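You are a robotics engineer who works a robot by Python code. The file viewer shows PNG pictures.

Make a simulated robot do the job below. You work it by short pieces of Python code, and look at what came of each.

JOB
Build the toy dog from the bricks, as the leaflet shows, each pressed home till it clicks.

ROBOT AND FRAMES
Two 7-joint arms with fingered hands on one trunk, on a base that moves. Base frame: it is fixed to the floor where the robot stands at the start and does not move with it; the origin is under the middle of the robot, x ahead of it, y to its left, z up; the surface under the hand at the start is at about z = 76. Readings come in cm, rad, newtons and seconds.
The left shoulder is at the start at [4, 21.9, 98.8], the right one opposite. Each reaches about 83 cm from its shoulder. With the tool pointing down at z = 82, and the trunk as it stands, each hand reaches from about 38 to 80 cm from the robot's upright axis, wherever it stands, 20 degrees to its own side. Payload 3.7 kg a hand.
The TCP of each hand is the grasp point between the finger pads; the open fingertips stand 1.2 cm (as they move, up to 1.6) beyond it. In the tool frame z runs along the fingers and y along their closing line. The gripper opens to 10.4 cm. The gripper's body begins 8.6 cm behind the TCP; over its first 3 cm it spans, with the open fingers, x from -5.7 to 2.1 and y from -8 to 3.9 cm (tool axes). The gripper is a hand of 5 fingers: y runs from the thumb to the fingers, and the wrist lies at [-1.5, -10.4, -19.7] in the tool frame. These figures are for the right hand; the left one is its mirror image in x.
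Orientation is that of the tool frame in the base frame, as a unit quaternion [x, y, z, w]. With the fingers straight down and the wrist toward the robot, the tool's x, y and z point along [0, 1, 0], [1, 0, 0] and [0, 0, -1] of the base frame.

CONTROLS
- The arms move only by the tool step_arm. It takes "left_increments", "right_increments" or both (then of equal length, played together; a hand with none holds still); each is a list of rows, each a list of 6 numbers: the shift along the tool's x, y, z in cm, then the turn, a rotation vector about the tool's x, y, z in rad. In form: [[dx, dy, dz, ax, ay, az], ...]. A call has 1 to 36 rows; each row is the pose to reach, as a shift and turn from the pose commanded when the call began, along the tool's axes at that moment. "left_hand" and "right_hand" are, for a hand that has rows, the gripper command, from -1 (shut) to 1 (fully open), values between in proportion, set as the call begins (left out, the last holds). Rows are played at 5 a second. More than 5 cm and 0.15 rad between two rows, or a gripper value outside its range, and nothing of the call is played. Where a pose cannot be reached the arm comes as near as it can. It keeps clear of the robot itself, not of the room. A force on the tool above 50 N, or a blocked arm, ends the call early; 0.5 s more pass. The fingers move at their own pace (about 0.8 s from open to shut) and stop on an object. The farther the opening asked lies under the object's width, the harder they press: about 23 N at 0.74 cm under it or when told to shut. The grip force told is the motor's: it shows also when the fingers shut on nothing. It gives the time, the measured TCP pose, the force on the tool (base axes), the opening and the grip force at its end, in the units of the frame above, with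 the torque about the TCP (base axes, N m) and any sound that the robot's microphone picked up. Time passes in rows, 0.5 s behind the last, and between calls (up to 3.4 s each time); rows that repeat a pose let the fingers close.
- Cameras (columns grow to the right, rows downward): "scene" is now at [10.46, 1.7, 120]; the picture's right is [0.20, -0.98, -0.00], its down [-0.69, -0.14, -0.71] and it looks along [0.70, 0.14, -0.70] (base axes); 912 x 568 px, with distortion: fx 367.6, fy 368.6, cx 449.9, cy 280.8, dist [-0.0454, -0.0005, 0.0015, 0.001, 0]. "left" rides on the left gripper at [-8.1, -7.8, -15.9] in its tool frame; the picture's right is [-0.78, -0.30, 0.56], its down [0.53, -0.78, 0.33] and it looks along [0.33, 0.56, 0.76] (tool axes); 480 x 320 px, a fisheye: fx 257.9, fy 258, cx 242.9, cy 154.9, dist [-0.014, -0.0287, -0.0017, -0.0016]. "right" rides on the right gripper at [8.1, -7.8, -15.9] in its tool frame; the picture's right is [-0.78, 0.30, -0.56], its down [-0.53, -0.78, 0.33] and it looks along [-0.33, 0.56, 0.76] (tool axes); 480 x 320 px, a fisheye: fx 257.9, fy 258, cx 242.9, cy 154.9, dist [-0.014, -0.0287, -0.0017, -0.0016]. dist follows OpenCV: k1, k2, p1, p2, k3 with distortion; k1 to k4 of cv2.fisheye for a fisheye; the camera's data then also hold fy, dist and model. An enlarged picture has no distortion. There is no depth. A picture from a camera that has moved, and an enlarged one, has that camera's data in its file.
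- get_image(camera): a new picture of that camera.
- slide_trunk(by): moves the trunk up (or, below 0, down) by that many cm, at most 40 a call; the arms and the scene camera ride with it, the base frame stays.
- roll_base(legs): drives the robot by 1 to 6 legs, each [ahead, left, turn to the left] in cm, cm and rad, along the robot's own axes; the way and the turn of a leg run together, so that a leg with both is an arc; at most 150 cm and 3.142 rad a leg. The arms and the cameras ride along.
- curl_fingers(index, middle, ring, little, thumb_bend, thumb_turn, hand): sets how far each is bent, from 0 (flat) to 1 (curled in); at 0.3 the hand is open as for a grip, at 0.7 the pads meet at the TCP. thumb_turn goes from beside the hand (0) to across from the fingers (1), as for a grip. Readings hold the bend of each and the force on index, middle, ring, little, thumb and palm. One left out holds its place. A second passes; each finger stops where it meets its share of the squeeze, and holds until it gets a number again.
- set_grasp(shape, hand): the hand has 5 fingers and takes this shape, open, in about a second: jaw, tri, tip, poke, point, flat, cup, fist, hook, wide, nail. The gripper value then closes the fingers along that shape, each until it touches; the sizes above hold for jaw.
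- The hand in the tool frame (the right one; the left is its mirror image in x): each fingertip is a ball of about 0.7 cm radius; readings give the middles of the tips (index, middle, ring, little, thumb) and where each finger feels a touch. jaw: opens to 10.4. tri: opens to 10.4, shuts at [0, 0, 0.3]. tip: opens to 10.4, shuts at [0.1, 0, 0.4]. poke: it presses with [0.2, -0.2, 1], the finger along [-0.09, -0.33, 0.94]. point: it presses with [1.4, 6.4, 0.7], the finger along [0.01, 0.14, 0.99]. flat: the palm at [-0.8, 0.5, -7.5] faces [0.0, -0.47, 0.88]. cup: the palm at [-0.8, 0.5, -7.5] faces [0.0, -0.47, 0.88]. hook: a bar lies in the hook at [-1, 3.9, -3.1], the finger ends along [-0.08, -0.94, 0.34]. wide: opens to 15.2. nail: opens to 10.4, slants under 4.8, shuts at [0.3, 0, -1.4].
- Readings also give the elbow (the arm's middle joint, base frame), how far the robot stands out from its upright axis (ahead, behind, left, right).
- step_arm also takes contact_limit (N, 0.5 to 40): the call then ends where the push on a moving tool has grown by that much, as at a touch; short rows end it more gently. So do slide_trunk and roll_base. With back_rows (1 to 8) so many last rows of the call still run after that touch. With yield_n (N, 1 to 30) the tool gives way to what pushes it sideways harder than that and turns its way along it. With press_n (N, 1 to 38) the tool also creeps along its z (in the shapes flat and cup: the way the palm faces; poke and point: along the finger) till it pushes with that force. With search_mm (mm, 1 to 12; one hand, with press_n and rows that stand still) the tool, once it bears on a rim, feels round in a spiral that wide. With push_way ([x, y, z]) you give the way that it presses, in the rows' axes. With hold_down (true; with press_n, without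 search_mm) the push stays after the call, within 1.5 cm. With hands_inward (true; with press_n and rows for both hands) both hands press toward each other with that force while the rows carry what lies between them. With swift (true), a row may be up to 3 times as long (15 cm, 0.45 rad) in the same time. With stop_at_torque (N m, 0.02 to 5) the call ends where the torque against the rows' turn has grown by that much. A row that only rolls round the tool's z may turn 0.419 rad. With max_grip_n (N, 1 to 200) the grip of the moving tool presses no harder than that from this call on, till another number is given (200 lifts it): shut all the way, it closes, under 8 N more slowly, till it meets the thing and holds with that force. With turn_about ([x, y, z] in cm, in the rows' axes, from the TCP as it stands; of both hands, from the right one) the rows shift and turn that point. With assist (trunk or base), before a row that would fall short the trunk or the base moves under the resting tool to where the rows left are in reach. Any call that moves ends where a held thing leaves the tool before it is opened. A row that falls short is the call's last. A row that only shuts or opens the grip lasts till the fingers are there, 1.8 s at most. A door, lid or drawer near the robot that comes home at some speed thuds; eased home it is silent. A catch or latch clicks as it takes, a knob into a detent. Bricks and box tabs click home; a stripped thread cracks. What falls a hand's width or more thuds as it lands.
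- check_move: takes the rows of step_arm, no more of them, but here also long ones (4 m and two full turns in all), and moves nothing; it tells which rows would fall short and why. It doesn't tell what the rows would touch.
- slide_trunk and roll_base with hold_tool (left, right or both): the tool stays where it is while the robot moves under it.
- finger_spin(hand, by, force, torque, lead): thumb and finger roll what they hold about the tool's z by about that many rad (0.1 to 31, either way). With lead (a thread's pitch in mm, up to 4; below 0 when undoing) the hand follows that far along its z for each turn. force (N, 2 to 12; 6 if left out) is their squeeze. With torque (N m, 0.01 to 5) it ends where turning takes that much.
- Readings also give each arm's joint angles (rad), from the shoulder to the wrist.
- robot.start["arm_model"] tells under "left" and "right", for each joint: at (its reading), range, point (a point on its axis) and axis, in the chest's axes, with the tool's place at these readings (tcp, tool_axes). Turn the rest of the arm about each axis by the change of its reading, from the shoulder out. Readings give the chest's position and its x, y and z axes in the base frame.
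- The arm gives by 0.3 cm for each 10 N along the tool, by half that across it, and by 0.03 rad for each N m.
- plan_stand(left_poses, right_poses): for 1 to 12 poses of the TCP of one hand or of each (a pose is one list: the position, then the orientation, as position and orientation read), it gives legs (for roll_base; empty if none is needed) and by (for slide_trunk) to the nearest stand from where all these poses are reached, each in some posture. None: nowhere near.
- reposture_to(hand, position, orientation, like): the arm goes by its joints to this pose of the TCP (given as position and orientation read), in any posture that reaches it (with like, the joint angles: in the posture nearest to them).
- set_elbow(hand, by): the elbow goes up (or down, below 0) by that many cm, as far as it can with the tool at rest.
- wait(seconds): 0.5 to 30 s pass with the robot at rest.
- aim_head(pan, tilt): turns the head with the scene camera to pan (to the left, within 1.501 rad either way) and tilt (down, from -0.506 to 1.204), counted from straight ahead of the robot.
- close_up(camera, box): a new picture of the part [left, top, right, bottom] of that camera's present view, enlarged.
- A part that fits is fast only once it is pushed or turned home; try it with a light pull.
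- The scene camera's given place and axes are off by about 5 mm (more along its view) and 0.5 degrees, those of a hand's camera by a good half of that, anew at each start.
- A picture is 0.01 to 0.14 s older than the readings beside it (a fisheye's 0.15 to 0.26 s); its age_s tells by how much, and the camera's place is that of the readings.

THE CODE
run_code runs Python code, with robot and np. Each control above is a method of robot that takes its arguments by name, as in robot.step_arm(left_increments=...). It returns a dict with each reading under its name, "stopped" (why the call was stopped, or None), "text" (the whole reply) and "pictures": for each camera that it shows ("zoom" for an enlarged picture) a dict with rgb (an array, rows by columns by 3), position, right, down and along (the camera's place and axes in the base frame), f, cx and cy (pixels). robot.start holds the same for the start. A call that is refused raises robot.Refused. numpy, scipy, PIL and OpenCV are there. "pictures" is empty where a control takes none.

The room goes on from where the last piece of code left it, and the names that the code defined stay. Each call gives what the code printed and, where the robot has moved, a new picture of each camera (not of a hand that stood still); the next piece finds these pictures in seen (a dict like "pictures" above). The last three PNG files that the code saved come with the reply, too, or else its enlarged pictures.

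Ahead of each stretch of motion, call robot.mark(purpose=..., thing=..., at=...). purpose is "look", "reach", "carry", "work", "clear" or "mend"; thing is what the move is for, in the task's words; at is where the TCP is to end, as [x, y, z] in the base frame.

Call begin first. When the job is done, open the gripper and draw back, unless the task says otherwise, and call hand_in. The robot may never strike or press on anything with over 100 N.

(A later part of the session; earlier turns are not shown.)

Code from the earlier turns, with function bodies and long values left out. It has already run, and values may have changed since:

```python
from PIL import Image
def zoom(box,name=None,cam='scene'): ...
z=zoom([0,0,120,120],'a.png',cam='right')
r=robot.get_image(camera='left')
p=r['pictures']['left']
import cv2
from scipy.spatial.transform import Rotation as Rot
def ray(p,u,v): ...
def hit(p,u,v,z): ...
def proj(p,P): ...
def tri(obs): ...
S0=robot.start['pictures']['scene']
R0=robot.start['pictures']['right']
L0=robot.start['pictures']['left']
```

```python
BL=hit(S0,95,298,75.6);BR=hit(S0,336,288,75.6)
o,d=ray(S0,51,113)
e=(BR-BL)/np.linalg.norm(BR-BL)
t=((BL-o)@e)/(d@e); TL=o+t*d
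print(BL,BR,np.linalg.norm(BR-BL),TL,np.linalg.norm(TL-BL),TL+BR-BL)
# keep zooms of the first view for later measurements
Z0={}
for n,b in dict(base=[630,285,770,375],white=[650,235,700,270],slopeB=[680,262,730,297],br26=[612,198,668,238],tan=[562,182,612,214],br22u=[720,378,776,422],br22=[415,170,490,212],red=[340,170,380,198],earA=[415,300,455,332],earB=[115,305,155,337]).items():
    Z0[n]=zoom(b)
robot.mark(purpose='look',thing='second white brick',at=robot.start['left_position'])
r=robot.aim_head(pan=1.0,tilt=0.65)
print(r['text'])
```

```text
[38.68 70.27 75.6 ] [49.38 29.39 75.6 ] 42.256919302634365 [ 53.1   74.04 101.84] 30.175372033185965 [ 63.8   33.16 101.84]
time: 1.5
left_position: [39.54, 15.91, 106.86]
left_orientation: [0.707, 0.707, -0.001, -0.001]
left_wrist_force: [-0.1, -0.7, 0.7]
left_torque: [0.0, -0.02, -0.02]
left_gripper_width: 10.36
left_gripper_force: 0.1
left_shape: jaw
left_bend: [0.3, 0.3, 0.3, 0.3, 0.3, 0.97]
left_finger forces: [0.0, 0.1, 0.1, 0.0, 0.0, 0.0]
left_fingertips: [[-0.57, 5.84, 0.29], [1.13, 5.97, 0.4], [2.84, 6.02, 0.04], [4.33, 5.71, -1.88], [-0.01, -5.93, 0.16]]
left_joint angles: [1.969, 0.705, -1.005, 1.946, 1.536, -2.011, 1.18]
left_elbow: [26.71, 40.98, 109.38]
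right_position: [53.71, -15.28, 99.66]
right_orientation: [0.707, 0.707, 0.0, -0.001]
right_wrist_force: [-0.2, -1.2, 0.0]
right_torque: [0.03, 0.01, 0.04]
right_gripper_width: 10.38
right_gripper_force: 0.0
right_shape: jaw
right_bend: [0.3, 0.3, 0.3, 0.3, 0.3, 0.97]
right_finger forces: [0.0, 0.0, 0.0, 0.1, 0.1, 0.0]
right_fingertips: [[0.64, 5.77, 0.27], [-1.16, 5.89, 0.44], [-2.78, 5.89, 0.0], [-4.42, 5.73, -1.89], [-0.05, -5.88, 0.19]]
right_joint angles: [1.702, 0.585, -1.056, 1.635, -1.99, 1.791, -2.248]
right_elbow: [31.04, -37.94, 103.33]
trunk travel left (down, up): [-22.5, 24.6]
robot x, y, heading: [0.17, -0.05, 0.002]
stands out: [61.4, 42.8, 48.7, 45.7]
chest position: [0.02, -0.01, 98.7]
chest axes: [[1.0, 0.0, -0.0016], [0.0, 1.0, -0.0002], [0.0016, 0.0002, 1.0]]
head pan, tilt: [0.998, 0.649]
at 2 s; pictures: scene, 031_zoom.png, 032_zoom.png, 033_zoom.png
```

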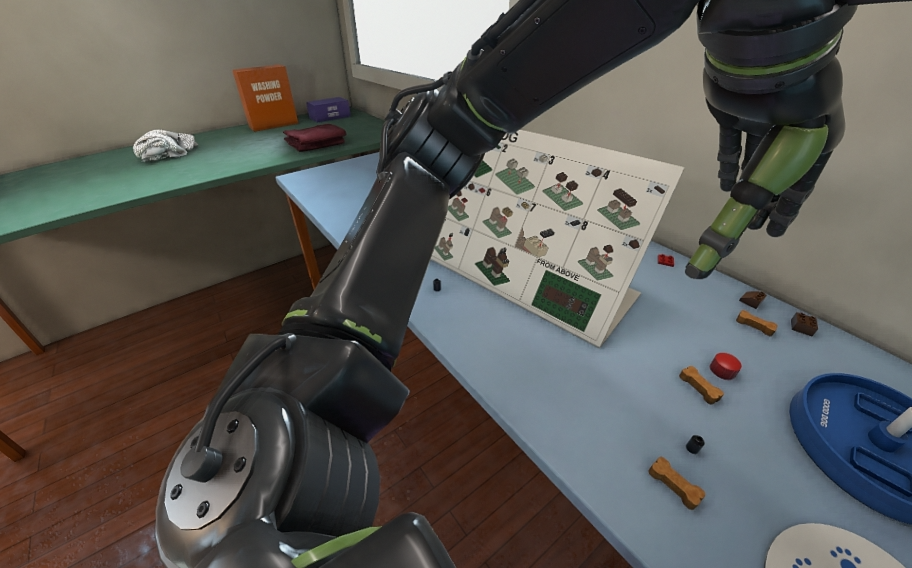

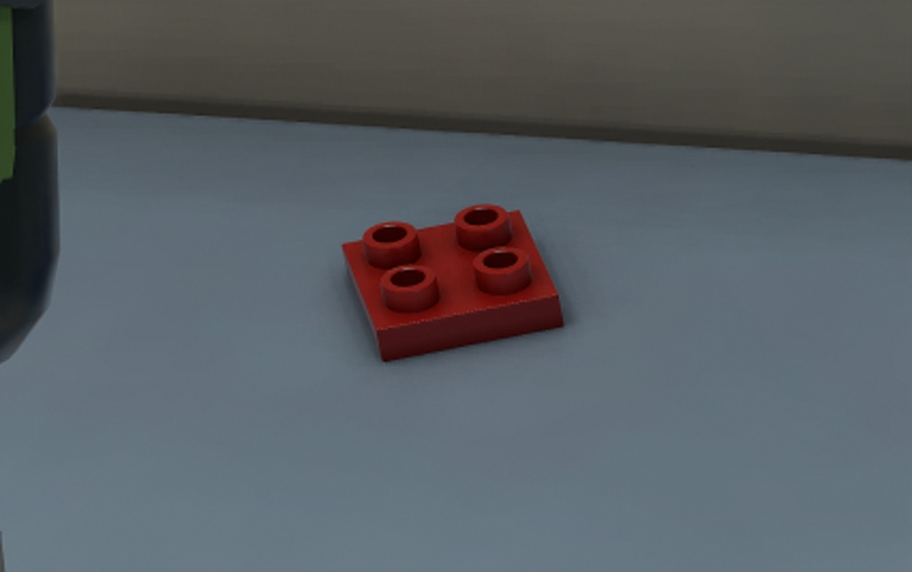

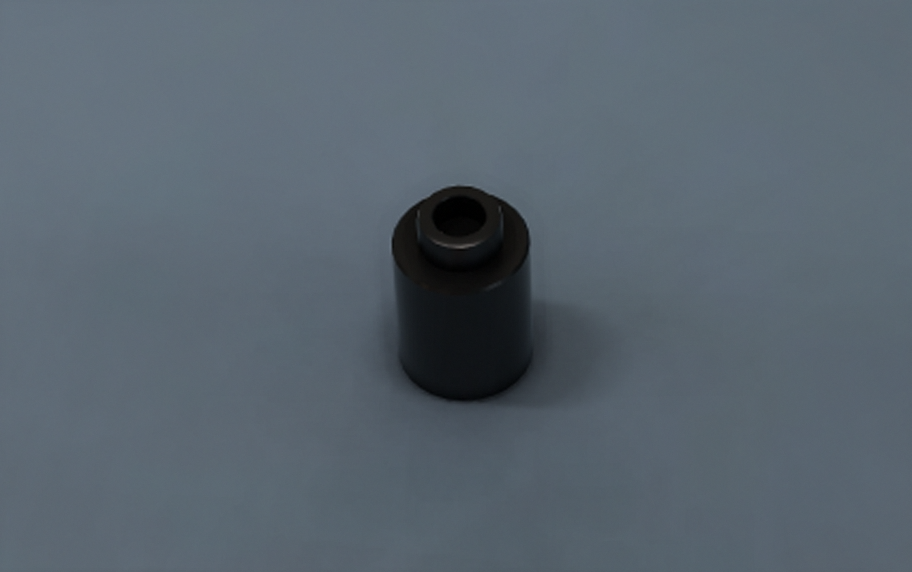

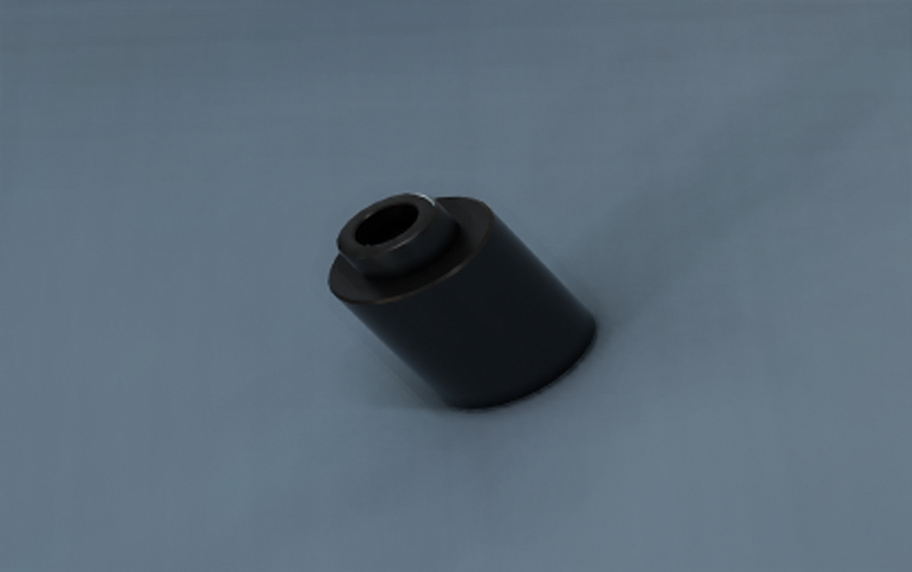

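```python
S1=seen['scene']
zoom([260,130,460,300],'a.png')
zoom([560,150,700,290],'b.png')
print([hit(S1,*p,75.6) for p in [(276,178),(378,153),(640,566),(599,346),(640,292),(437,288),(665,261)]])
# top-down map from both scene views
def topmap(p,z,x0=15,x1=105,y0=-50,y1=140,s=5):
    xs=np.arange(x1,x0,-1/s);ys=np.arange(y1,y0,-1/s)
    X,Y=np.meshgrid(xs,ys,indexing='ij');P=np.c_[X.ravel(),Y.ravel(),np.full(X.size,z)]
    uv=proj(p,P).astype(np.float32)
    dd=(P-p['position'])@p['along']/np.linalg.norm(P-p['position'],axis=1); uv[dd<0.45]=-1
    uv=uv.reshape(X.shape+(2,))
    return cv2.remap(p['rgb'],uv[...,0],uv[...,1],cv2.INTER_LINEAR)
m=np.vstack([topmap(S0,75.6),topmap(S1,75.6)])
Image.fromarray(m).save('c.png')
```

```text
[array([ 21.29, 136.49,  75.6 ]), array([ 59.79, 140.44,  75.6 ]), array([29.59,  6.46, 75.6 ]), array([50.54, 29.34, 75.6 ]), array([69.07, 34.35, 75.6 ]), array([35.9 , 57.26, 75.6 ]), array([83.66, 37.99, 75.6 ])]
at 2 s; pictures: a.png, b.png, c.png
```

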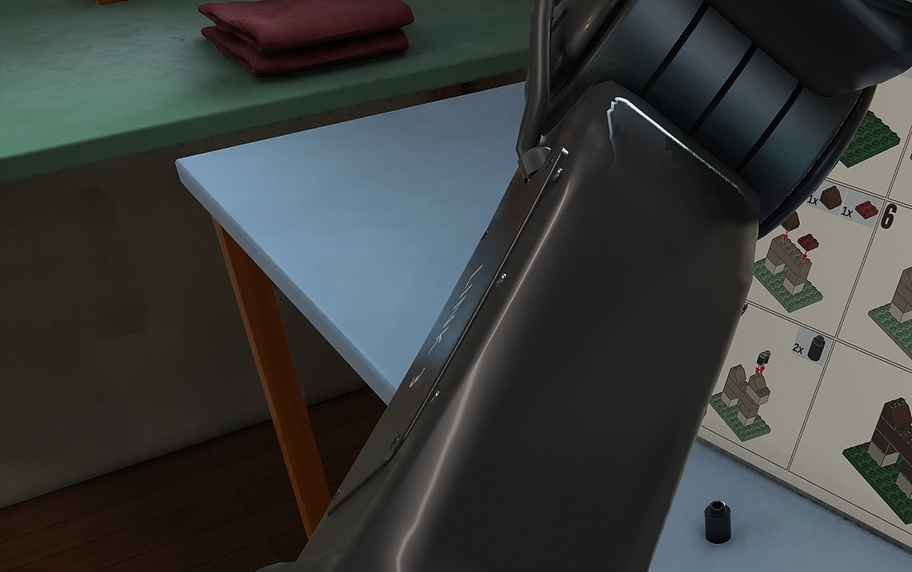

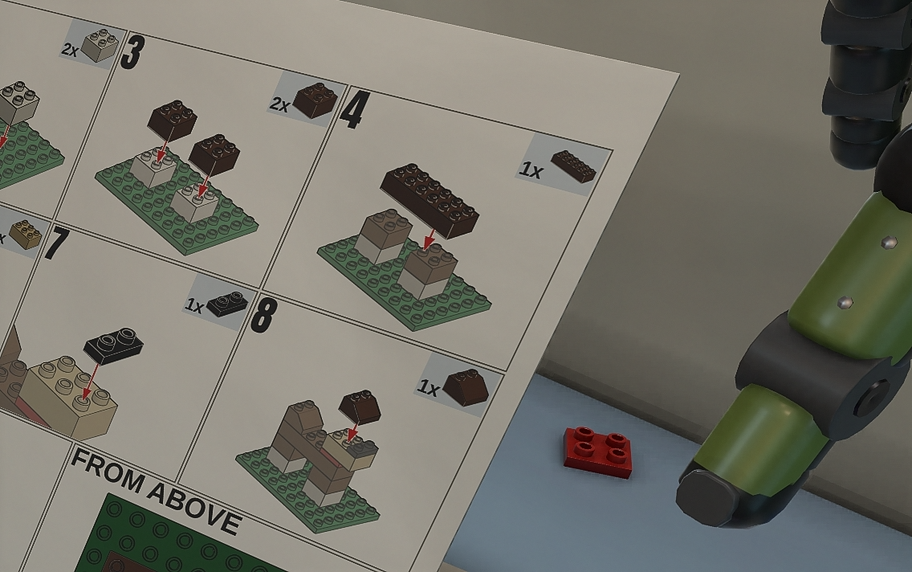

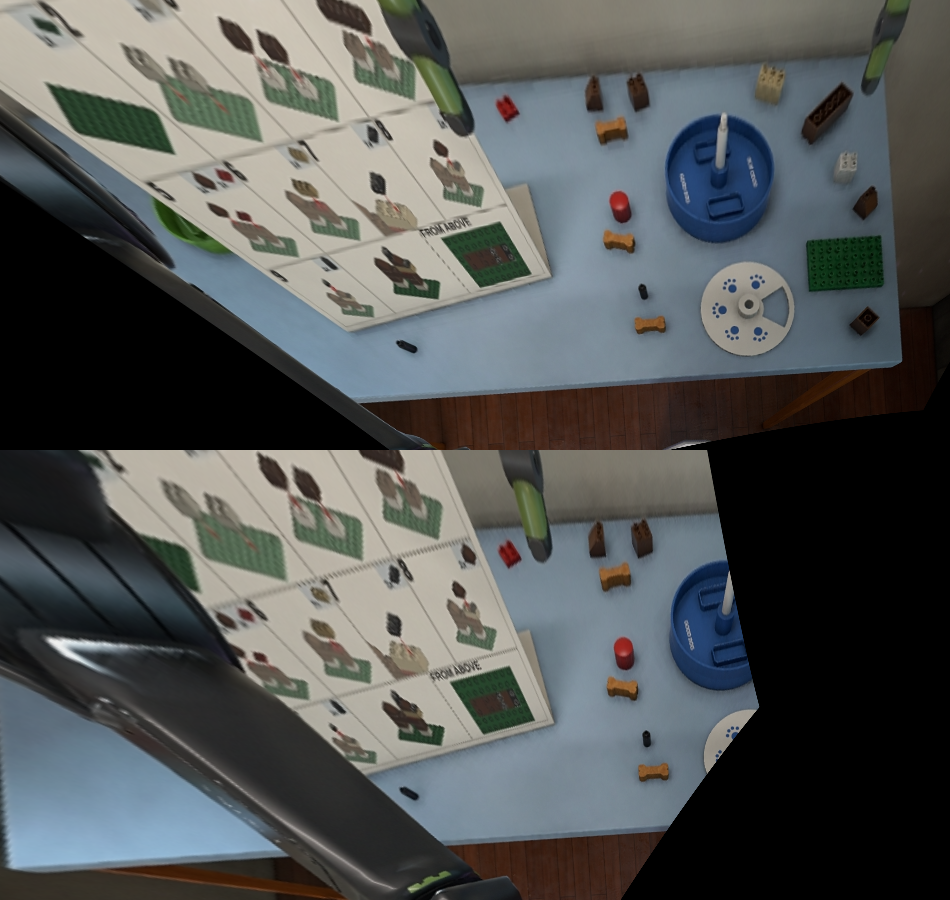

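```python
def save(z,name,gain=1.0,gamma=1.0,scale=1):
    a=z['rgb'] if isinstance(z,dict) else z
    a=np.clip(((a/255.)**gamma)*gain,0,1)
    im=Image.fromarray((a*255).astype(np.uint8))
    if scale!=1: im=im.resize((int(im.width*scale),int(im.height*scale)),Image.BICUBIC)
    im.save(name)
save(Z0['base'],'a.png',1.6,0.8);save(Z0['white'],'b.png',1.4,0.8);save(Z0['br26'],'c.png',1.6,0.7)
for k in Z0: print(k,Z0[k]['f'],Z0[k]['cx'],Z0[k]['cy'])
```

```text
base 2226.9 -1101.9 -20.3
white 4958.8 -2633.3 676.8
slopeB 4958.8 -3061.1 308.2
br26 4958.8 -2144.6 1146.3
tan 4958.8 -1409.8 1411.6
br22u 4431.1 -3267.6 -1196.1
br22 4445.4 424.8 1373.9
red 4958.8 1678.8 1599.1
earA 4958.8 656.9 -188.3
earB 4958.8 4881.0 -271.8
at 2 s; pictures: a.png, b.png, c.png
```

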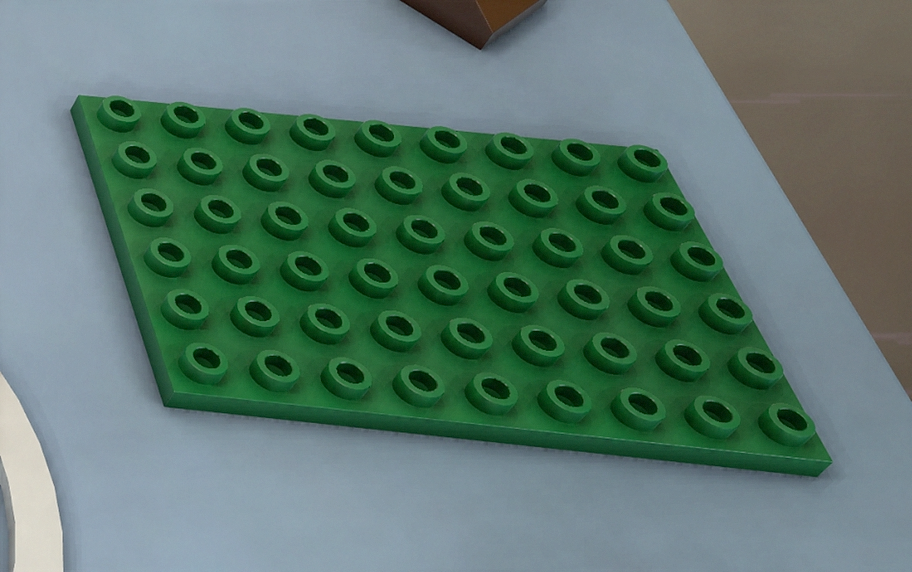

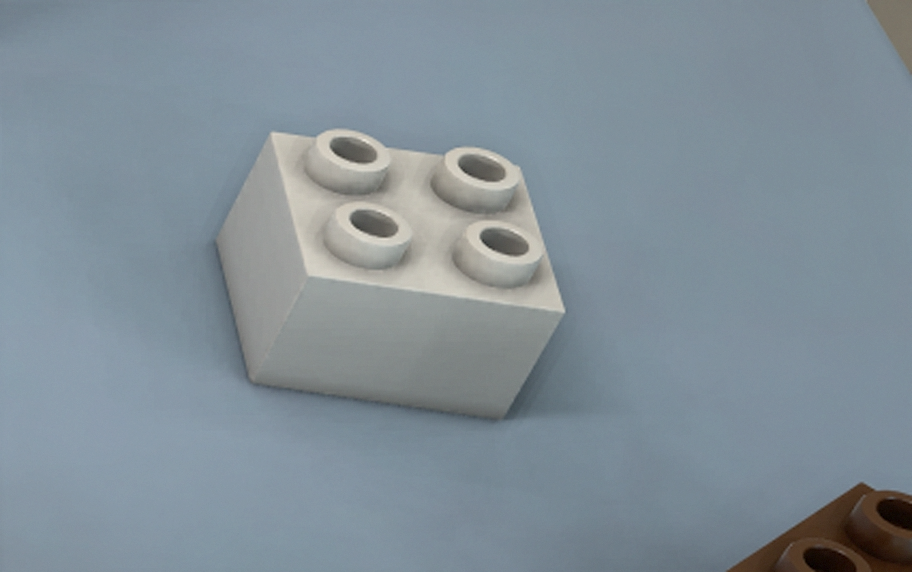

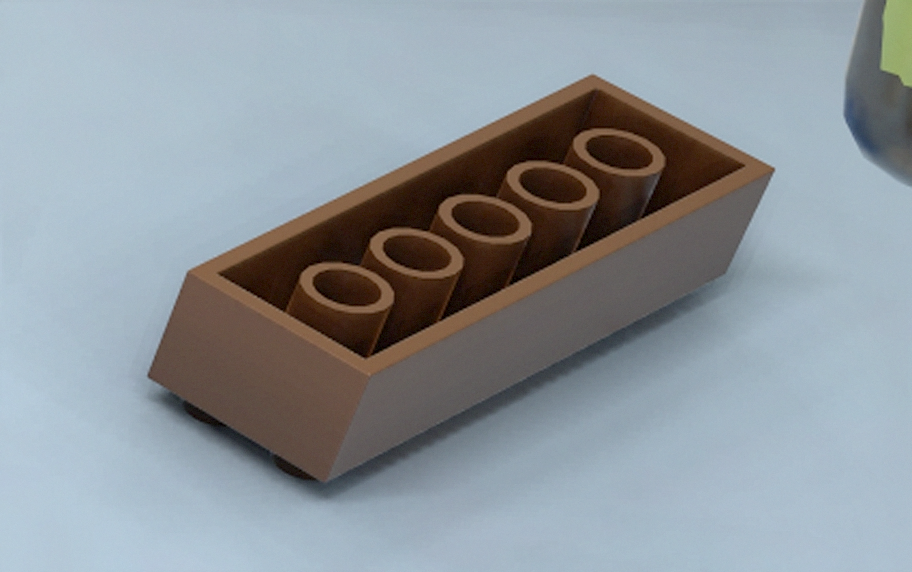

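```python
from scipy.optimize import least_squares
def pnp(p,obj,img,x0,extra0=(),free_tilt=True):
    img=np.array(img,float)
    def res(x):
        R=Rot.from_rotvec([x[4],x[5],0]) *Rot.from_rotvec([0,0,x[3]]) if free_tilt else Rot.from_rotvec([0,0,x[3]])
        P=R.apply(obj(x[6:]))+x[:3]
        return np.r_[(proj(p,P)-img).ravel(),x[4:6]*(1e-3 if free_tilt else 1e3)]
    s=least_squares(res,np.r_[x0,0,0,extra0]);return s.x,s.fun
# base: local X along -Y base (cols), local Y along +X base (rows)
def objb(e):
    h,hs=e
    return np.array([[-7.2,4.8,h],[-7.2,-4.8,h],[7.2,-4.8,h],[-7.2,4.8,0],[-7.2,-4.8,0],[7.2,-4.8,0],[-6.4,4,h+hs],[6.4,4,h+hs],[-6.4,-4,h+hs],[6.4,-4,h+hs],[0,4,h+hs],[0,-4,h+hs]])
imgb=[(78,95),(172,392),(832,461),(70,109),(165,406),(818,477),(121,107),(646,157),(206,356),(792,420),(381,131),(494,387)]
for ft in (True,False):
    x,f=pnp(Z0['base'],objb,imgb,[52,-29,75.5,-1.57],(0.6,0.4),ft);print(np.round(x,3),np.abs(f).max())
def objw(e):
    h,hs,w=e
    return np.array([[-w,w,h],[-w,-w,h],[w,-w,h],[-w,w,0],[-w,-w,0],[w,-w,0],[-.8,.8,h+hs],[.8,.8,h+hs],[-.8,-.8,h+hs],[.8,-.8,h+hs]])
imgw=[(272,131),(309,277),(565,311),(216,242),(251,382),(504,418),(353,150),(481,167),(373,223),(504,240)]
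x,f=pnp(Z0['white'],objw,imgw,[70,-29,75.5,-1.57],(1.9,0.4,1.59),False);print(np.round(x,3),np.abs(f).max())
def obj6(e):
    h,=e
    return np.array([[-4.79,1.59,h],[-4.79,-1.59,h],[4.79,-1.59,h],[4.79,1.59,h],[-4.79,1.59,0],[-4.79,-1.59,0],[4.79,-1.59,0]])
img6=[(189,270),(370,376),(775,169),(593,74),(148,376),(327,483),(727,273)]
x,f=pnp(Z0['br26'],obj6,img6,[80,-25,76,-0.8],(1.9,),False);print(np.round(x,3),np.abs(f).max())
```

```text
[ 51.76 -28.52  75.85  -1.51  -0.01  -0.     0.56   0.45] 1.9326590782012545
[ 51.69 -28.46  75.92  -1.51  -0.    -0.     0.56   0.46] 2.348957525553658
[ 69.4  -28.07  75.96  -1.61   0.    -0.     1.88   0.43   1.56] 2.7234472437648947
[ 79.4  -24.26  76.37  -0.79   0.     0.     1.88] 2.7175654695474805
at 2 s; pictures: none, as the robot has not moved
```

```python
za=zoom([340,200,480,320],'a.png',cam='left')
print({k:(v if k!='rgb' else v.shape) for k,v in za.items()})
zb=zoom([0,220,140,320],'b.png',cam='right')
print({k:(v if k!='rgb' else v.shape) for k,v in zb.items()})
def Rdown(yaw):
    return Rot.from_rotvec([0,0,yaw])*Rot.from_matrix(np.array([[0,1,0],[1,0,0],[0,0,-1.]]).T)
def pose(p,R): return list(map(float,p))+list(map(float,R.as_quat()))
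print(robot.plan_stand(right_poses=[pose([69.4,-28,78],Rdown(0)),pose([52,-28,80],Rdown(0.06)),pose([86,-13.5,78],Rdown(0)),pose([40,-32,78],Rdown(-0.6))],left_poses=[pose([84,12,78],Rdown(0)),pose([82,38,77],Rdown(0.3)),pose([52,-28,80],Rdown(0.06))])['text'])
```

```text
{'position': array([ 31.84,   7.78, 122.93]), 'right': array([-0.3 , -0.78, -0.56]), 'down': array([-0.78,  0.54, -0.33]), 'along': array([ 0.55,  0.33, -0.76]), 'f': 245.1, 'cx': -45.8, 'cy': -45.8, 'age_s': 0.223, 'rgb': (480, 480, 3)}
{'position': array([ 46.18,  -7.11, 115.59]), 'right': array([ 0.3 , -0.78,  0.56]), 'down': array([-0.78, -0.54, -0.33]), 'along': array([ 0.55, -0.33, -0.76]), 'f': 256.6, 'cx': 550.2, 'cy': -70.6, 'age_s': 0.192, 'rgb': (480, 480, 3)}
legs: [[30.0, 0.0, 0.0], [0.0, 0.0, -0.524]]
by: 20.0
at 2 s; pictures: scene, a.png, b.png
```

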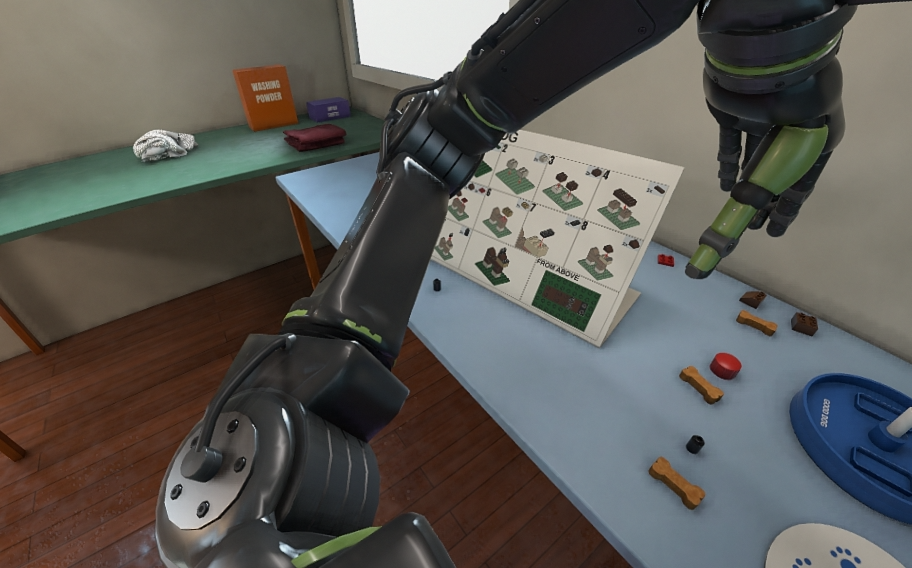

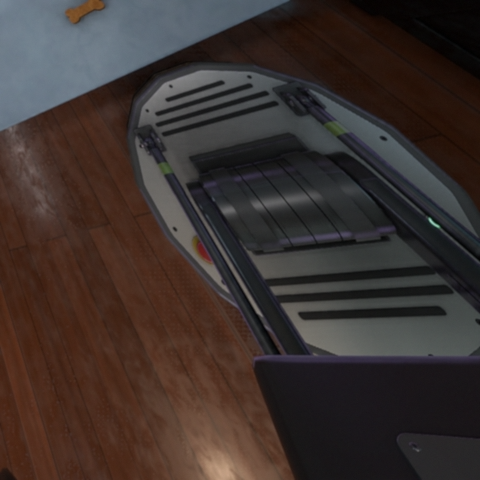

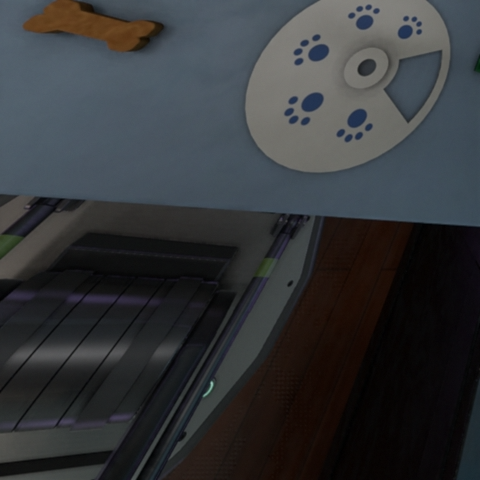

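```python
for zz in (90,80,76,70,60): print(zz,hit(za,255,358,zz),hit(za,479,358,zz))
for zz in (20,30,40): print(zz,hit(za,150,78,zz),hit(za,200,65,zz),hit(za,130,140,zz),hit(za,150,137,zz),hit(za,290,95,zz))
AM=robot.start['arm_model']
def fk(side,q,chest):
    m=AM[side];R=np.eye(3);t=np.zeros(3);pts=[]
    for i in range(7):
        a=np.array(m['axis'][i]);a=a/np.linalg.norm(a);p=np.array(m['point'][i])
        pts.append(R@p+t)
        Ri=Rot.from_rotvec(a*(q[i]-m['at'][i])).as_matrix()
        t=R@(p-Ri@p)+t;R=R@Ri
    tcp=R@np.array(m['tcp'])+t;Rt=R@np.array(m['tool_axes']).T
    cp,cR=chest
    return cR@tcp+cp,cR@Rt,np.array(pts)@cR.T+cp
def chest_of(r): return np.array(r['chest position']),np.array(r['chest axes']).T
def chest_at(x,y,h,z=98.7): return np.array([x,y,z]),Rot.from_rotvec([0,0,h]).as_matrix()
def ik(side,p,R,chest,q0,elbow=None,w=0.02):
    lo,hi=np.array(AM[side]['range']).T
    Rm=R.as_matrix();q0=np.clip(q0,lo+1e-3,hi-1e-3)
    def res(q):
        t,Rt,pts=fk(side,q,chest)
        e=np.r_[t-p,20*Rot.from_matrix(Rt@Rm.T).as_rotvec(),w*(q-q0)]
        if elbow is not None: e=np.r_[e,0.005*(pts[3]-elbow)]
        return e
    s=least_squares(res,q0,bounds=(lo,hi));t,Rt,pts=fk(side,s.x,chest)
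    return s.x,np.linalg.norm(s.fun[:6]),pts
last=r
for s in('left','right'): print(fk(s,last[s+'_joint angles'],chest_of(last)))
```

```text
90 [13.77 12.14 90.  ] [13.85  1.91 90.  ]
80 [ 8.29 13.47 80.  ] [ 8.39  0.12 80.  ]
76 [ 6.09 14.   76.  ] [ 6.2  -0.59 76.  ]
70 [ 2.8  14.79 70.  ] [ 2.93 -1.66 70.  ]
60 [-2.69 16.11 60.  ] [-2.54 -3.45 60.  ]
20 [26.12  6.58 20.  ] [25.11 -6.42 20.  ] [13.72 21.1  20.  ] [13.19 15.78 20.  ] [ 13.78 -17.56  20.  ]
30 [26.67  6.69 30.  ] [25.77 -5.04 30.  ] [15.48 19.81 30.  ] [15. 15. 30.] [ 15.54 -15.1   30.  ]
40 [27.23  6.81 40.  ] [26.42 -3.66 40.  ] [17.24 18.51 40.  ] [16.81 14.22 40.  ] [ 17.29 -12.64  40.  ]
(array([ 39.23,  15.89, 106.95]), array([[ 0.,  1., -0.],
       [ 1., -0., -0.],
       [-0., -0., -1.]]), array([[  3.86,  15.04,  98.76],
       [  3.86,  21.89,  98.76],
       [ 10.55,  28.06, 101.57],
       [ 26.73,  41.16, 109.54],
       [ 28.42,  34.07, 115.74],
       [ 28.78,  17.43, 126.68],
       [ 32.1 ,  17.42, 122.28]]))
(array([ 53.54, -15.28,  99.78]), array([[ 0.,  1., -0.],
       [ 1., -0.,  0.],
       [ 0., -0., -1.]]), array([[  3.86, -15.09,  98.76],
       [  3.86, -21.94,  98.76],
       [ 11.73, -27.19,  99.8 ],
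       [ 30.91, -38.  , 103.32],
       [ 35.97, -31.9 , 108.7 ],
       [ 43.09, -16.77, 119.51],
       [ 46.4 , -16.77, 115.12]]))
at 2 s; pictures: none, as the robot has not moved
```

```python
def ikm(side,p,R,chest,q0):
    # IK that keeps away from joint limits
    lo,hi=np.array(AM[side]['range']).T;Rm=R.as_matrix();mid=(lo+hi)/2;half=(hi-lo)/2
    def res(q):
        t,Rt,pts=fk(side,q,chest)
        return np.r_[t-p,20*Rot.from_matrix(Rt@Rm.T).as_rotvec(),0.01*(q-q0),0.5*np.maximum(0,0.5-(half-np.abs(q-mid)))]
    s=least_squares(res,np.clip(q0,lo+1e-3,hi-1e-3),bounds=(lo,hi),max_nfev=60);t,Rt,pts=fk(side,s.x,chest)
    return s.x,np.linalg.norm(s.fun[:6]),np.min(half-np.abs(s.x-mid)),pts
qR0=np.array(last['right_joint angles']);qL0=np.array(last['left_joint angles'])
tests=[('right','white88',[69.4,-28,77.7],1.53),('right','white88hi',[66,-28,92],1.3),('right','plate',[51.7,-28,78.5],.06),('right','platehi',[51.7,-28,92],.06),('right','br22u+',[40,-32,78],.8),('right','br22u-',[40,-32,78],-.8),('right','br26',[79.4,-24.3,78],.78),('right','tan',[85.5,-13.5,78],0),('left','br22',[84,12,78],0.3),('left','red',[82,38,77],.5),('left','plate',[51.7,-30,78.5],.06),('left','platehi',[51.7,-30,90],.06),('left','earA',[46,11,78],0)]
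for st in [(12,0,0,98.7),(12,0,0,108),(14,-6,0,108),(15,0,-0.2,108)]:
    print(st)
    out=[]
    for s,n,p,yw in tests:
        q,e,mg,pts=ikm(s,np.array(p),Rdown(yw),chest_at(*st),qR0 if s=='right' else qL0)
        out.append(f'{s[0]}-{n}: e{e:.1f} m{mg:.2f}')
    print('  ',' | '.join(out))
```

```text
(12, 0, 0, 98.7)
   r-white88: e14.3 m0.00 | r-white88hi: e13.9 m0.00 | r-plate: e0.0 m0.15 | r-platehi: e0.0 m0.26 | r-br22u+: e0.0 m0.08 | r-br22u-: e4.5 m0.00 | r-br26: e6.7 m0.00 | r-tan: e0.0 m0.39 | l-br22: e0.0 m0.53 | l-red: e0.0 m0.77 | l-plate: e5.1 m0.00 | l-platehi: e5.0 m0.00 | l-earA: e0.6 m0.00
(12, 0, 0, 108)
   r-white88: e4.0 m0.00 | r-white88hi: e12.0 m0.00 | r-plate: e0.0 m0.21 | r-platehi: e0.0 m0.15 | r-br22u+: e0.0 m0.18 | r-br22u-: e2.9 m0.00 | r-br26: e6.3 m0.00 | r-tan: e0.0 m0.35 | l-br22: e0.0 m0.47 | l-red: e0.0 m0.66 | l-plate: e5.0 m0.00 | l-platehi: e5.1 m0.00 | l-earA: e0.0 m0.05
(14, -6, 0, 108)
   r-white88: e10.6 m0.00 | r-white88hi: e9.8 m0.00 | r-plate: e0.0 m0.10 | r-platehi: e0.0 m0.04 | r-br22u+: e0.0 m0.00 | r-br22u-: e4.2 m0.00 | r-br26: e4.4 m0.00 | r-tan: e0.0 m0.46 | l-br22: e0.0 m0.72 | l-red: e0.0 m0.69 | l-plate: e1.1 m0.00 | l-platehi: e1.2 m0.00 | l-earA: e1.7 m0.00
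(15, 0, -0.2, 108)
   r-white88: e4.5 m0.00 | r-white88hi: e11.8 m0.00 | r-plate: e0.0 m0.25 | r-platehi: e0.0 m0.20 | r-br22u+: e3.2 m0.00 | r-br22u-: e2.0 m0.00 | r-br26: e6.7 m0.00 | r-tan: e0.6 m0.12 | l-br22: e0.0 m0.76 | l-red: e0.0 m0.98 | l-plate: e1.1 m0.00 | l-platehi: e1.1 m0.00 | l-earA: e3.8 m0.00
at 2 s; pictures: none, as the robot has not moved
```

```python
def flipw(q):
    q=np.array(q,float);q=q.copy();q[4]=q[4]-np.sign(q[4])*np.pi;q[5]=-q[5];q[6]=q[6]-np.sign(q[6])*np.pi;return q
print(flipw(qR0),flipw(qL0))
ch=chest_at(12,0,0,106)
for s,n,p in [('right','plate',[51.7,-28,82]),('right','white',[69.4,-28,78]),('right','br26',[79.4,-24.3,78]),('right','br22u',[40,-32,78]),('left','plate',[51.7,-28,82]),('left','br22',[84,12,78])]:
    for fl in (0,1):
        q0=qR0 if s=='right' else qL0
        if fl:q0=flipw(q0)
        row=[]
        for yw in (-90,-60,-30,0,30,60,90):
            q,e,mg,pts=ikm(s,np.array(p),Rdown(np.radians(yw)),ch,q0)
            lo,hi=np.array(AM[s]['range']).T;j=np.argmin(np.minimum(q-lo,hi-q))
            row.append(f'{yw}: e{e:.1f} m{mg:.2f}j{j+1}')
        print(s,n,fl,' | '.join(row))
```

```text
[ 1.7   0.58 -1.06  1.64  1.15 -1.79  0.89] [ 1.97  0.7  -1.    1.95 -1.61  2.01 -1.96]
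right plate 0 -90: e0.0 m0.29j6 | -60: e0.0 m0.25j4 | -30: e0.0 m0.13j4 | 0: e0.0 m0.15j4 | 30: e0.0 m0.21j7 | 60: e5.6 m0.00j3 | 90: e12.3 m0.00j3
right plate 1 -90: e0.0 m0.18j7 | -60: e0.0 m0.25j4 | -30: e0.0 m0.13j4 | 0: e0.0 m0.15j4 | 30: e0.0 m0.29j4 | 60: e0.0 m0.49j4 | 90: e0.0 m0.66j6
right white 0 -90: e0.0 m0.41j6 | -60: e0.0 m0.50j6 | -30: e0.0 m0.50j5 | 0: e0.0 m0.59j5 | 30: e0.9 m0.00j7 | 60: e7.5 m0.00j7 | 90: e4.3 m0.00j3
right white 1 -90: e0.0 m0.41j6 | -60: e0.0 m0.50j6 | -30: e0.0 m0.56j6 | 0: e0.0 m0.85j6 | 30: e0.0 m0.90j6 | 60: e0.0 m0.76j6 | 90: e0.0 m0.50j6
right br26 0 -90: e1.3 m0.10j4 | -60: e0.0 m0.50j5 | -30: e0.0 m0.50j5 | 0: e0.0 m0.50j7 | 30: e2.9 m0.00j7 | 60: e9.5 m0.00j7 | 90: e5.4 m0.00j3
right br26 1 -90: e1.3 m0.10j4 | -60: e0.0 m0.50j6 | -30: e0.0 m0.70j6 | 0: e0.0 m0.92j6 | 30: e0.0 m0.87j4 | 60: e0.2 m0.14j4 | 90: e3.8 m0.10j4
right br22u 0 -90: e0.0 m0.05j4 | -60: e2.4 m0.00j4 | -30: e4.1 m0.00j4 | 0: e2.2 m0.00j4 | 30: e0.0 m0.06j4 | 60: e0.0 m0.25j4 | 90: e13.1 m0.00j7
right br22u 1 -90: e0.0 m0.00j7 | -60: e2.4 m0.00j4 | -30: e4.1 m0.00j4 | 0: e2.2 m0.00j4 | 30: e0.0 m0.06j4 | 60: e0.0 m0.25j4 | 90: e0.0 m0.41j4
left plate 0 -90: e0.0 m0.11j2 | -60: e0.0 m0.12j2 | -30: e0.0 m0.01j2 | 0: e3.3 m0.00j2 | 30: e6.9 m0.00j2 | 60: e9.9 m0.00j2 | 90: e11.7 m0.00j2
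left plate 1 -90: e3.1 m0.00j7 | -60: e0.0 m0.12j2 | -30: e0.0 m0.01j2 | 0: e3.3 m0.00j2 | 30: e6.9 m0.00j2 | 60: e9.9 m0.00j2 | 90: e11.7 m0.00j2
left br22 0 -90: e6.1 m0.10j4 | -60: e2.5 m0.10j4 | -30: e0.0 m0.38j4 | 0: e0.0 m0.58j2 | 30: e0.0 m0.37j2 | 60: e2.5 m0.10j4 | 90: e6.1 m0.10j4
left br22 1 -90: e7.0 m0.00j5 | -60: e9.3 m0.00j7 | -30: e2.6 m0.00j7 | 0: e0.0 m0.50j7 | 30: e0.0 m0.37j2 | 60: e2.5 m0.10j4 | 90: e6.1 m0.10j4
at 2 s; pictures: none, as the robot has not moved
```

```python
LOG=[]
def upd(r,show=True):
    global last
    if 'right_position' in r or 'left_position' in r:
        last={**last,**{k:v for k,v in r.items() if k not in('pictures',)}}
    LOG.append({k:v for k,v in r.items() if k!='pictures'})
    if show: brief(r)
    return r
STD=('time','left_','right_','trunk travel','robot x','stands out','chest ','head pan','at ')
def brief(r,sides=('right','left')):
    print('stopped:',r.get('stopped'),'| t',r.get('time'),'| base',r.get('robot x, y, heading'),'| chest z',r.get('chest position',[0,0,0])[2])
    for l in r['text'].split('\n'):
        if not l.startswith(STD): print('  >',l)
    for s in sides:
        if s+'_position' in r:
            print(' ',s,np.array(r[s+'_position']),np.round(r[s+'_orientation'],3).tolist(),'F',r[s+'_wrist_force'],'w',r[s+'_gripper_width'],'g',r[s+'_gripper_force'],'q',np.array(r[s+'_joint angles']))
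robot.mark(purpose='reach',thing='white 2x2 brick',at=[69.4,-28.1,78])
upd(robot.slide_trunk(by=7))
upd(robot.roll_base(legs=[[12,0,0]]))
upd(robot.aim_head(pan=-0.5,tilt=0.85))
```

```text
stopped: None | t 2.9 | base [0.17, -0.05, 0.002] | chest z 105.74
  right [ 53.79 -15.33 106.5 ] [0.707, 0.707, 0.0, -0.001] F [-0.6, 0.1, 0.0] w 10.38 g 0.1 q [ 1.7   0.59 -1.06  1.64 -1.99  1.79 -2.25]
  left [ 39.54  15.97 113.81] [0.707, 0.707, -0.001, -0.001] F [0.2, 0.5, 0.7] w 10.36 g 0.2 q [ 1.97  0.71 -1.    1.95  1.54 -2.01  1.18]
stopped: None | t 4.7 | base [12.05, -0.03, 0.004] | chest z 105.69
  right [ 66.08 -15.21 106.43] [0.708, 0.707, -0.002, -0.002] F [0.3, 1.1, 0.5] w 10.38 g 0.1 q [ 1.7   0.58 -1.06  1.64 -1.99  1.79 -2.25]
  left [ 51.62  15.96 113.7 ] [0.708, 0.707, -0.001, -0.002] F [1.0, -0.4, 0.0] w 10.4 g 0.2 q [ 1.97  0.7  -1.    1.95  1.54 -2.01  1.18]
stopped: None | t 6.7 | base [12.04, -0.03, 0.004] | chest z 105.8
  right [ 65.81 -15.29 106.48] [0.708, 0.707, 0.0, -0.001] F [0.7, -0.7, 0.4] w 10.38 g 0.0 q [ 1.7   0.58 -1.06  1.64 -1.99  1.79 -2.25]
  left [ 51.42  15.98 113.7 ] [0.708, 0.707, -0.001, -0.002] F [0.3, -0.1, 0.3] w 10.4 g 0.1 q [ 1.97  0.7  -1.    1.95  1.54 -2.01  1.18]
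at 7 s; pictures: scene, right, left
```

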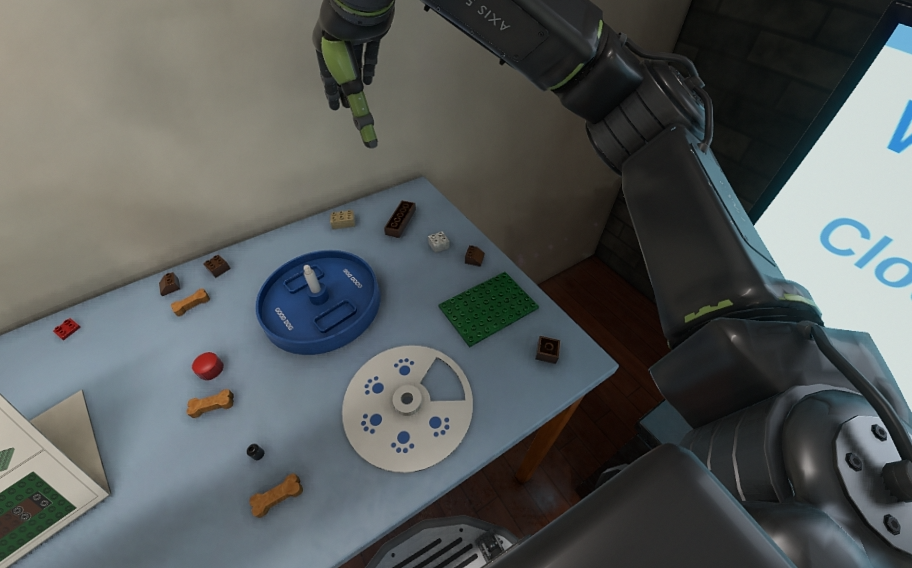

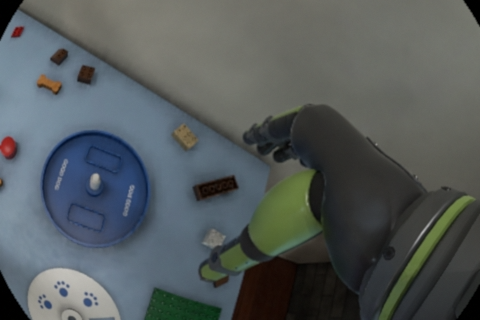

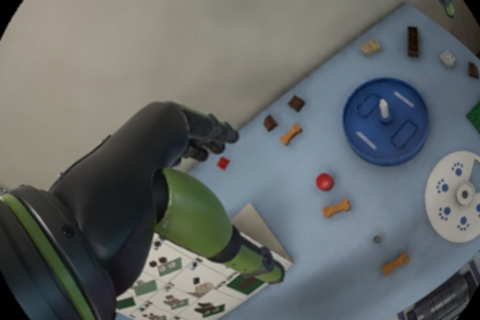

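```python
S2,R2,L2=seen['scene'],seen['right'],seen['left']
def zoom_at(cam,P,half,name=None,full=None):
    p=full or robot.get_image(camera=cam)['pictures'][cam]
    u,v=proj(p,P)[0];d=np.linalg.norm(np.array(P)-p['position']);h=half/d*p['f']
    H,W=p['rgb'].shape[:2]
    hw=h*(1.6 if cam=='scene' else 1)
    box=[max(0,u-hw),max(0,v-h),min(W,u+hw),min(H,v+h)]
    z=zoom(box,name,cam);z['cam']=cam;z['state']=dict(last);return z
Z2={}
OB=dict(base=([51.7,-28.5,76.5],8),white=([69.4,-28.1,77],4),br26=([79.4,-24.3,77],6),tan=([85.5,-13.5,77],4),br22=([84,12,77],4),slopeA=([83.5,21,77],4),slopeB=([62.5,-32,77],4),red=([82.5,38,76.3],4),br22u=([39.5,-31.5,77],4),earA=([45.8,11.2,77],3))
for n,(P,h) in OB.items(): Z2['scene',n]=zoom_at('scene',P,h,full=S2)
for n in ('base','white','br26','tan','br22','slopeA','red'): Z2['right',n]=zoom_at('right',OB[n][0],OB[n][1]+1,full=R2)
for n in ('white','br26','tan','br22','slopeA','red','earA'): Z2['left',n]=zoom_at('left',OB[n][0],OB[n][1]+1,full=L2)
zc=zoom([0,0,60,120],'a.png',cam='right')
zl=zoom([130,130,230,230],'b.png',cam='left')
def mosaic(ims,name,cols=4,size=(360,360)):
    out=[]
    for a in ims:
        a=a['rgb'] if isinstance(a,dict) else a
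        h,w=a.shape[:2];s=min(size[0]/w,size[1]/h);b=cv2.resize(a,(int(w*s),int(h*s)),interpolation=cv2.INTER_AREA if s<1 else cv2.INTER_CUBIC)
        c=np.zeros((size[1],size[0],3),np.uint8);c[:b.shape[0],:b.shape[1]]=b;out.append(c)
    while len(out)%cols: out.append(np.zeros_like(out[0]))
    Image.fromarray(np.vstack([np.hstack(out[i:i+cols]) for i in range(0,len(out),cols)])).save(name)
mosaic([v for k,v in Z2.items() if k[0]!='scene'],'c.png',5,(280,280))
```

```text
at 7 s; pictures: a.png, b.png, c.png
```

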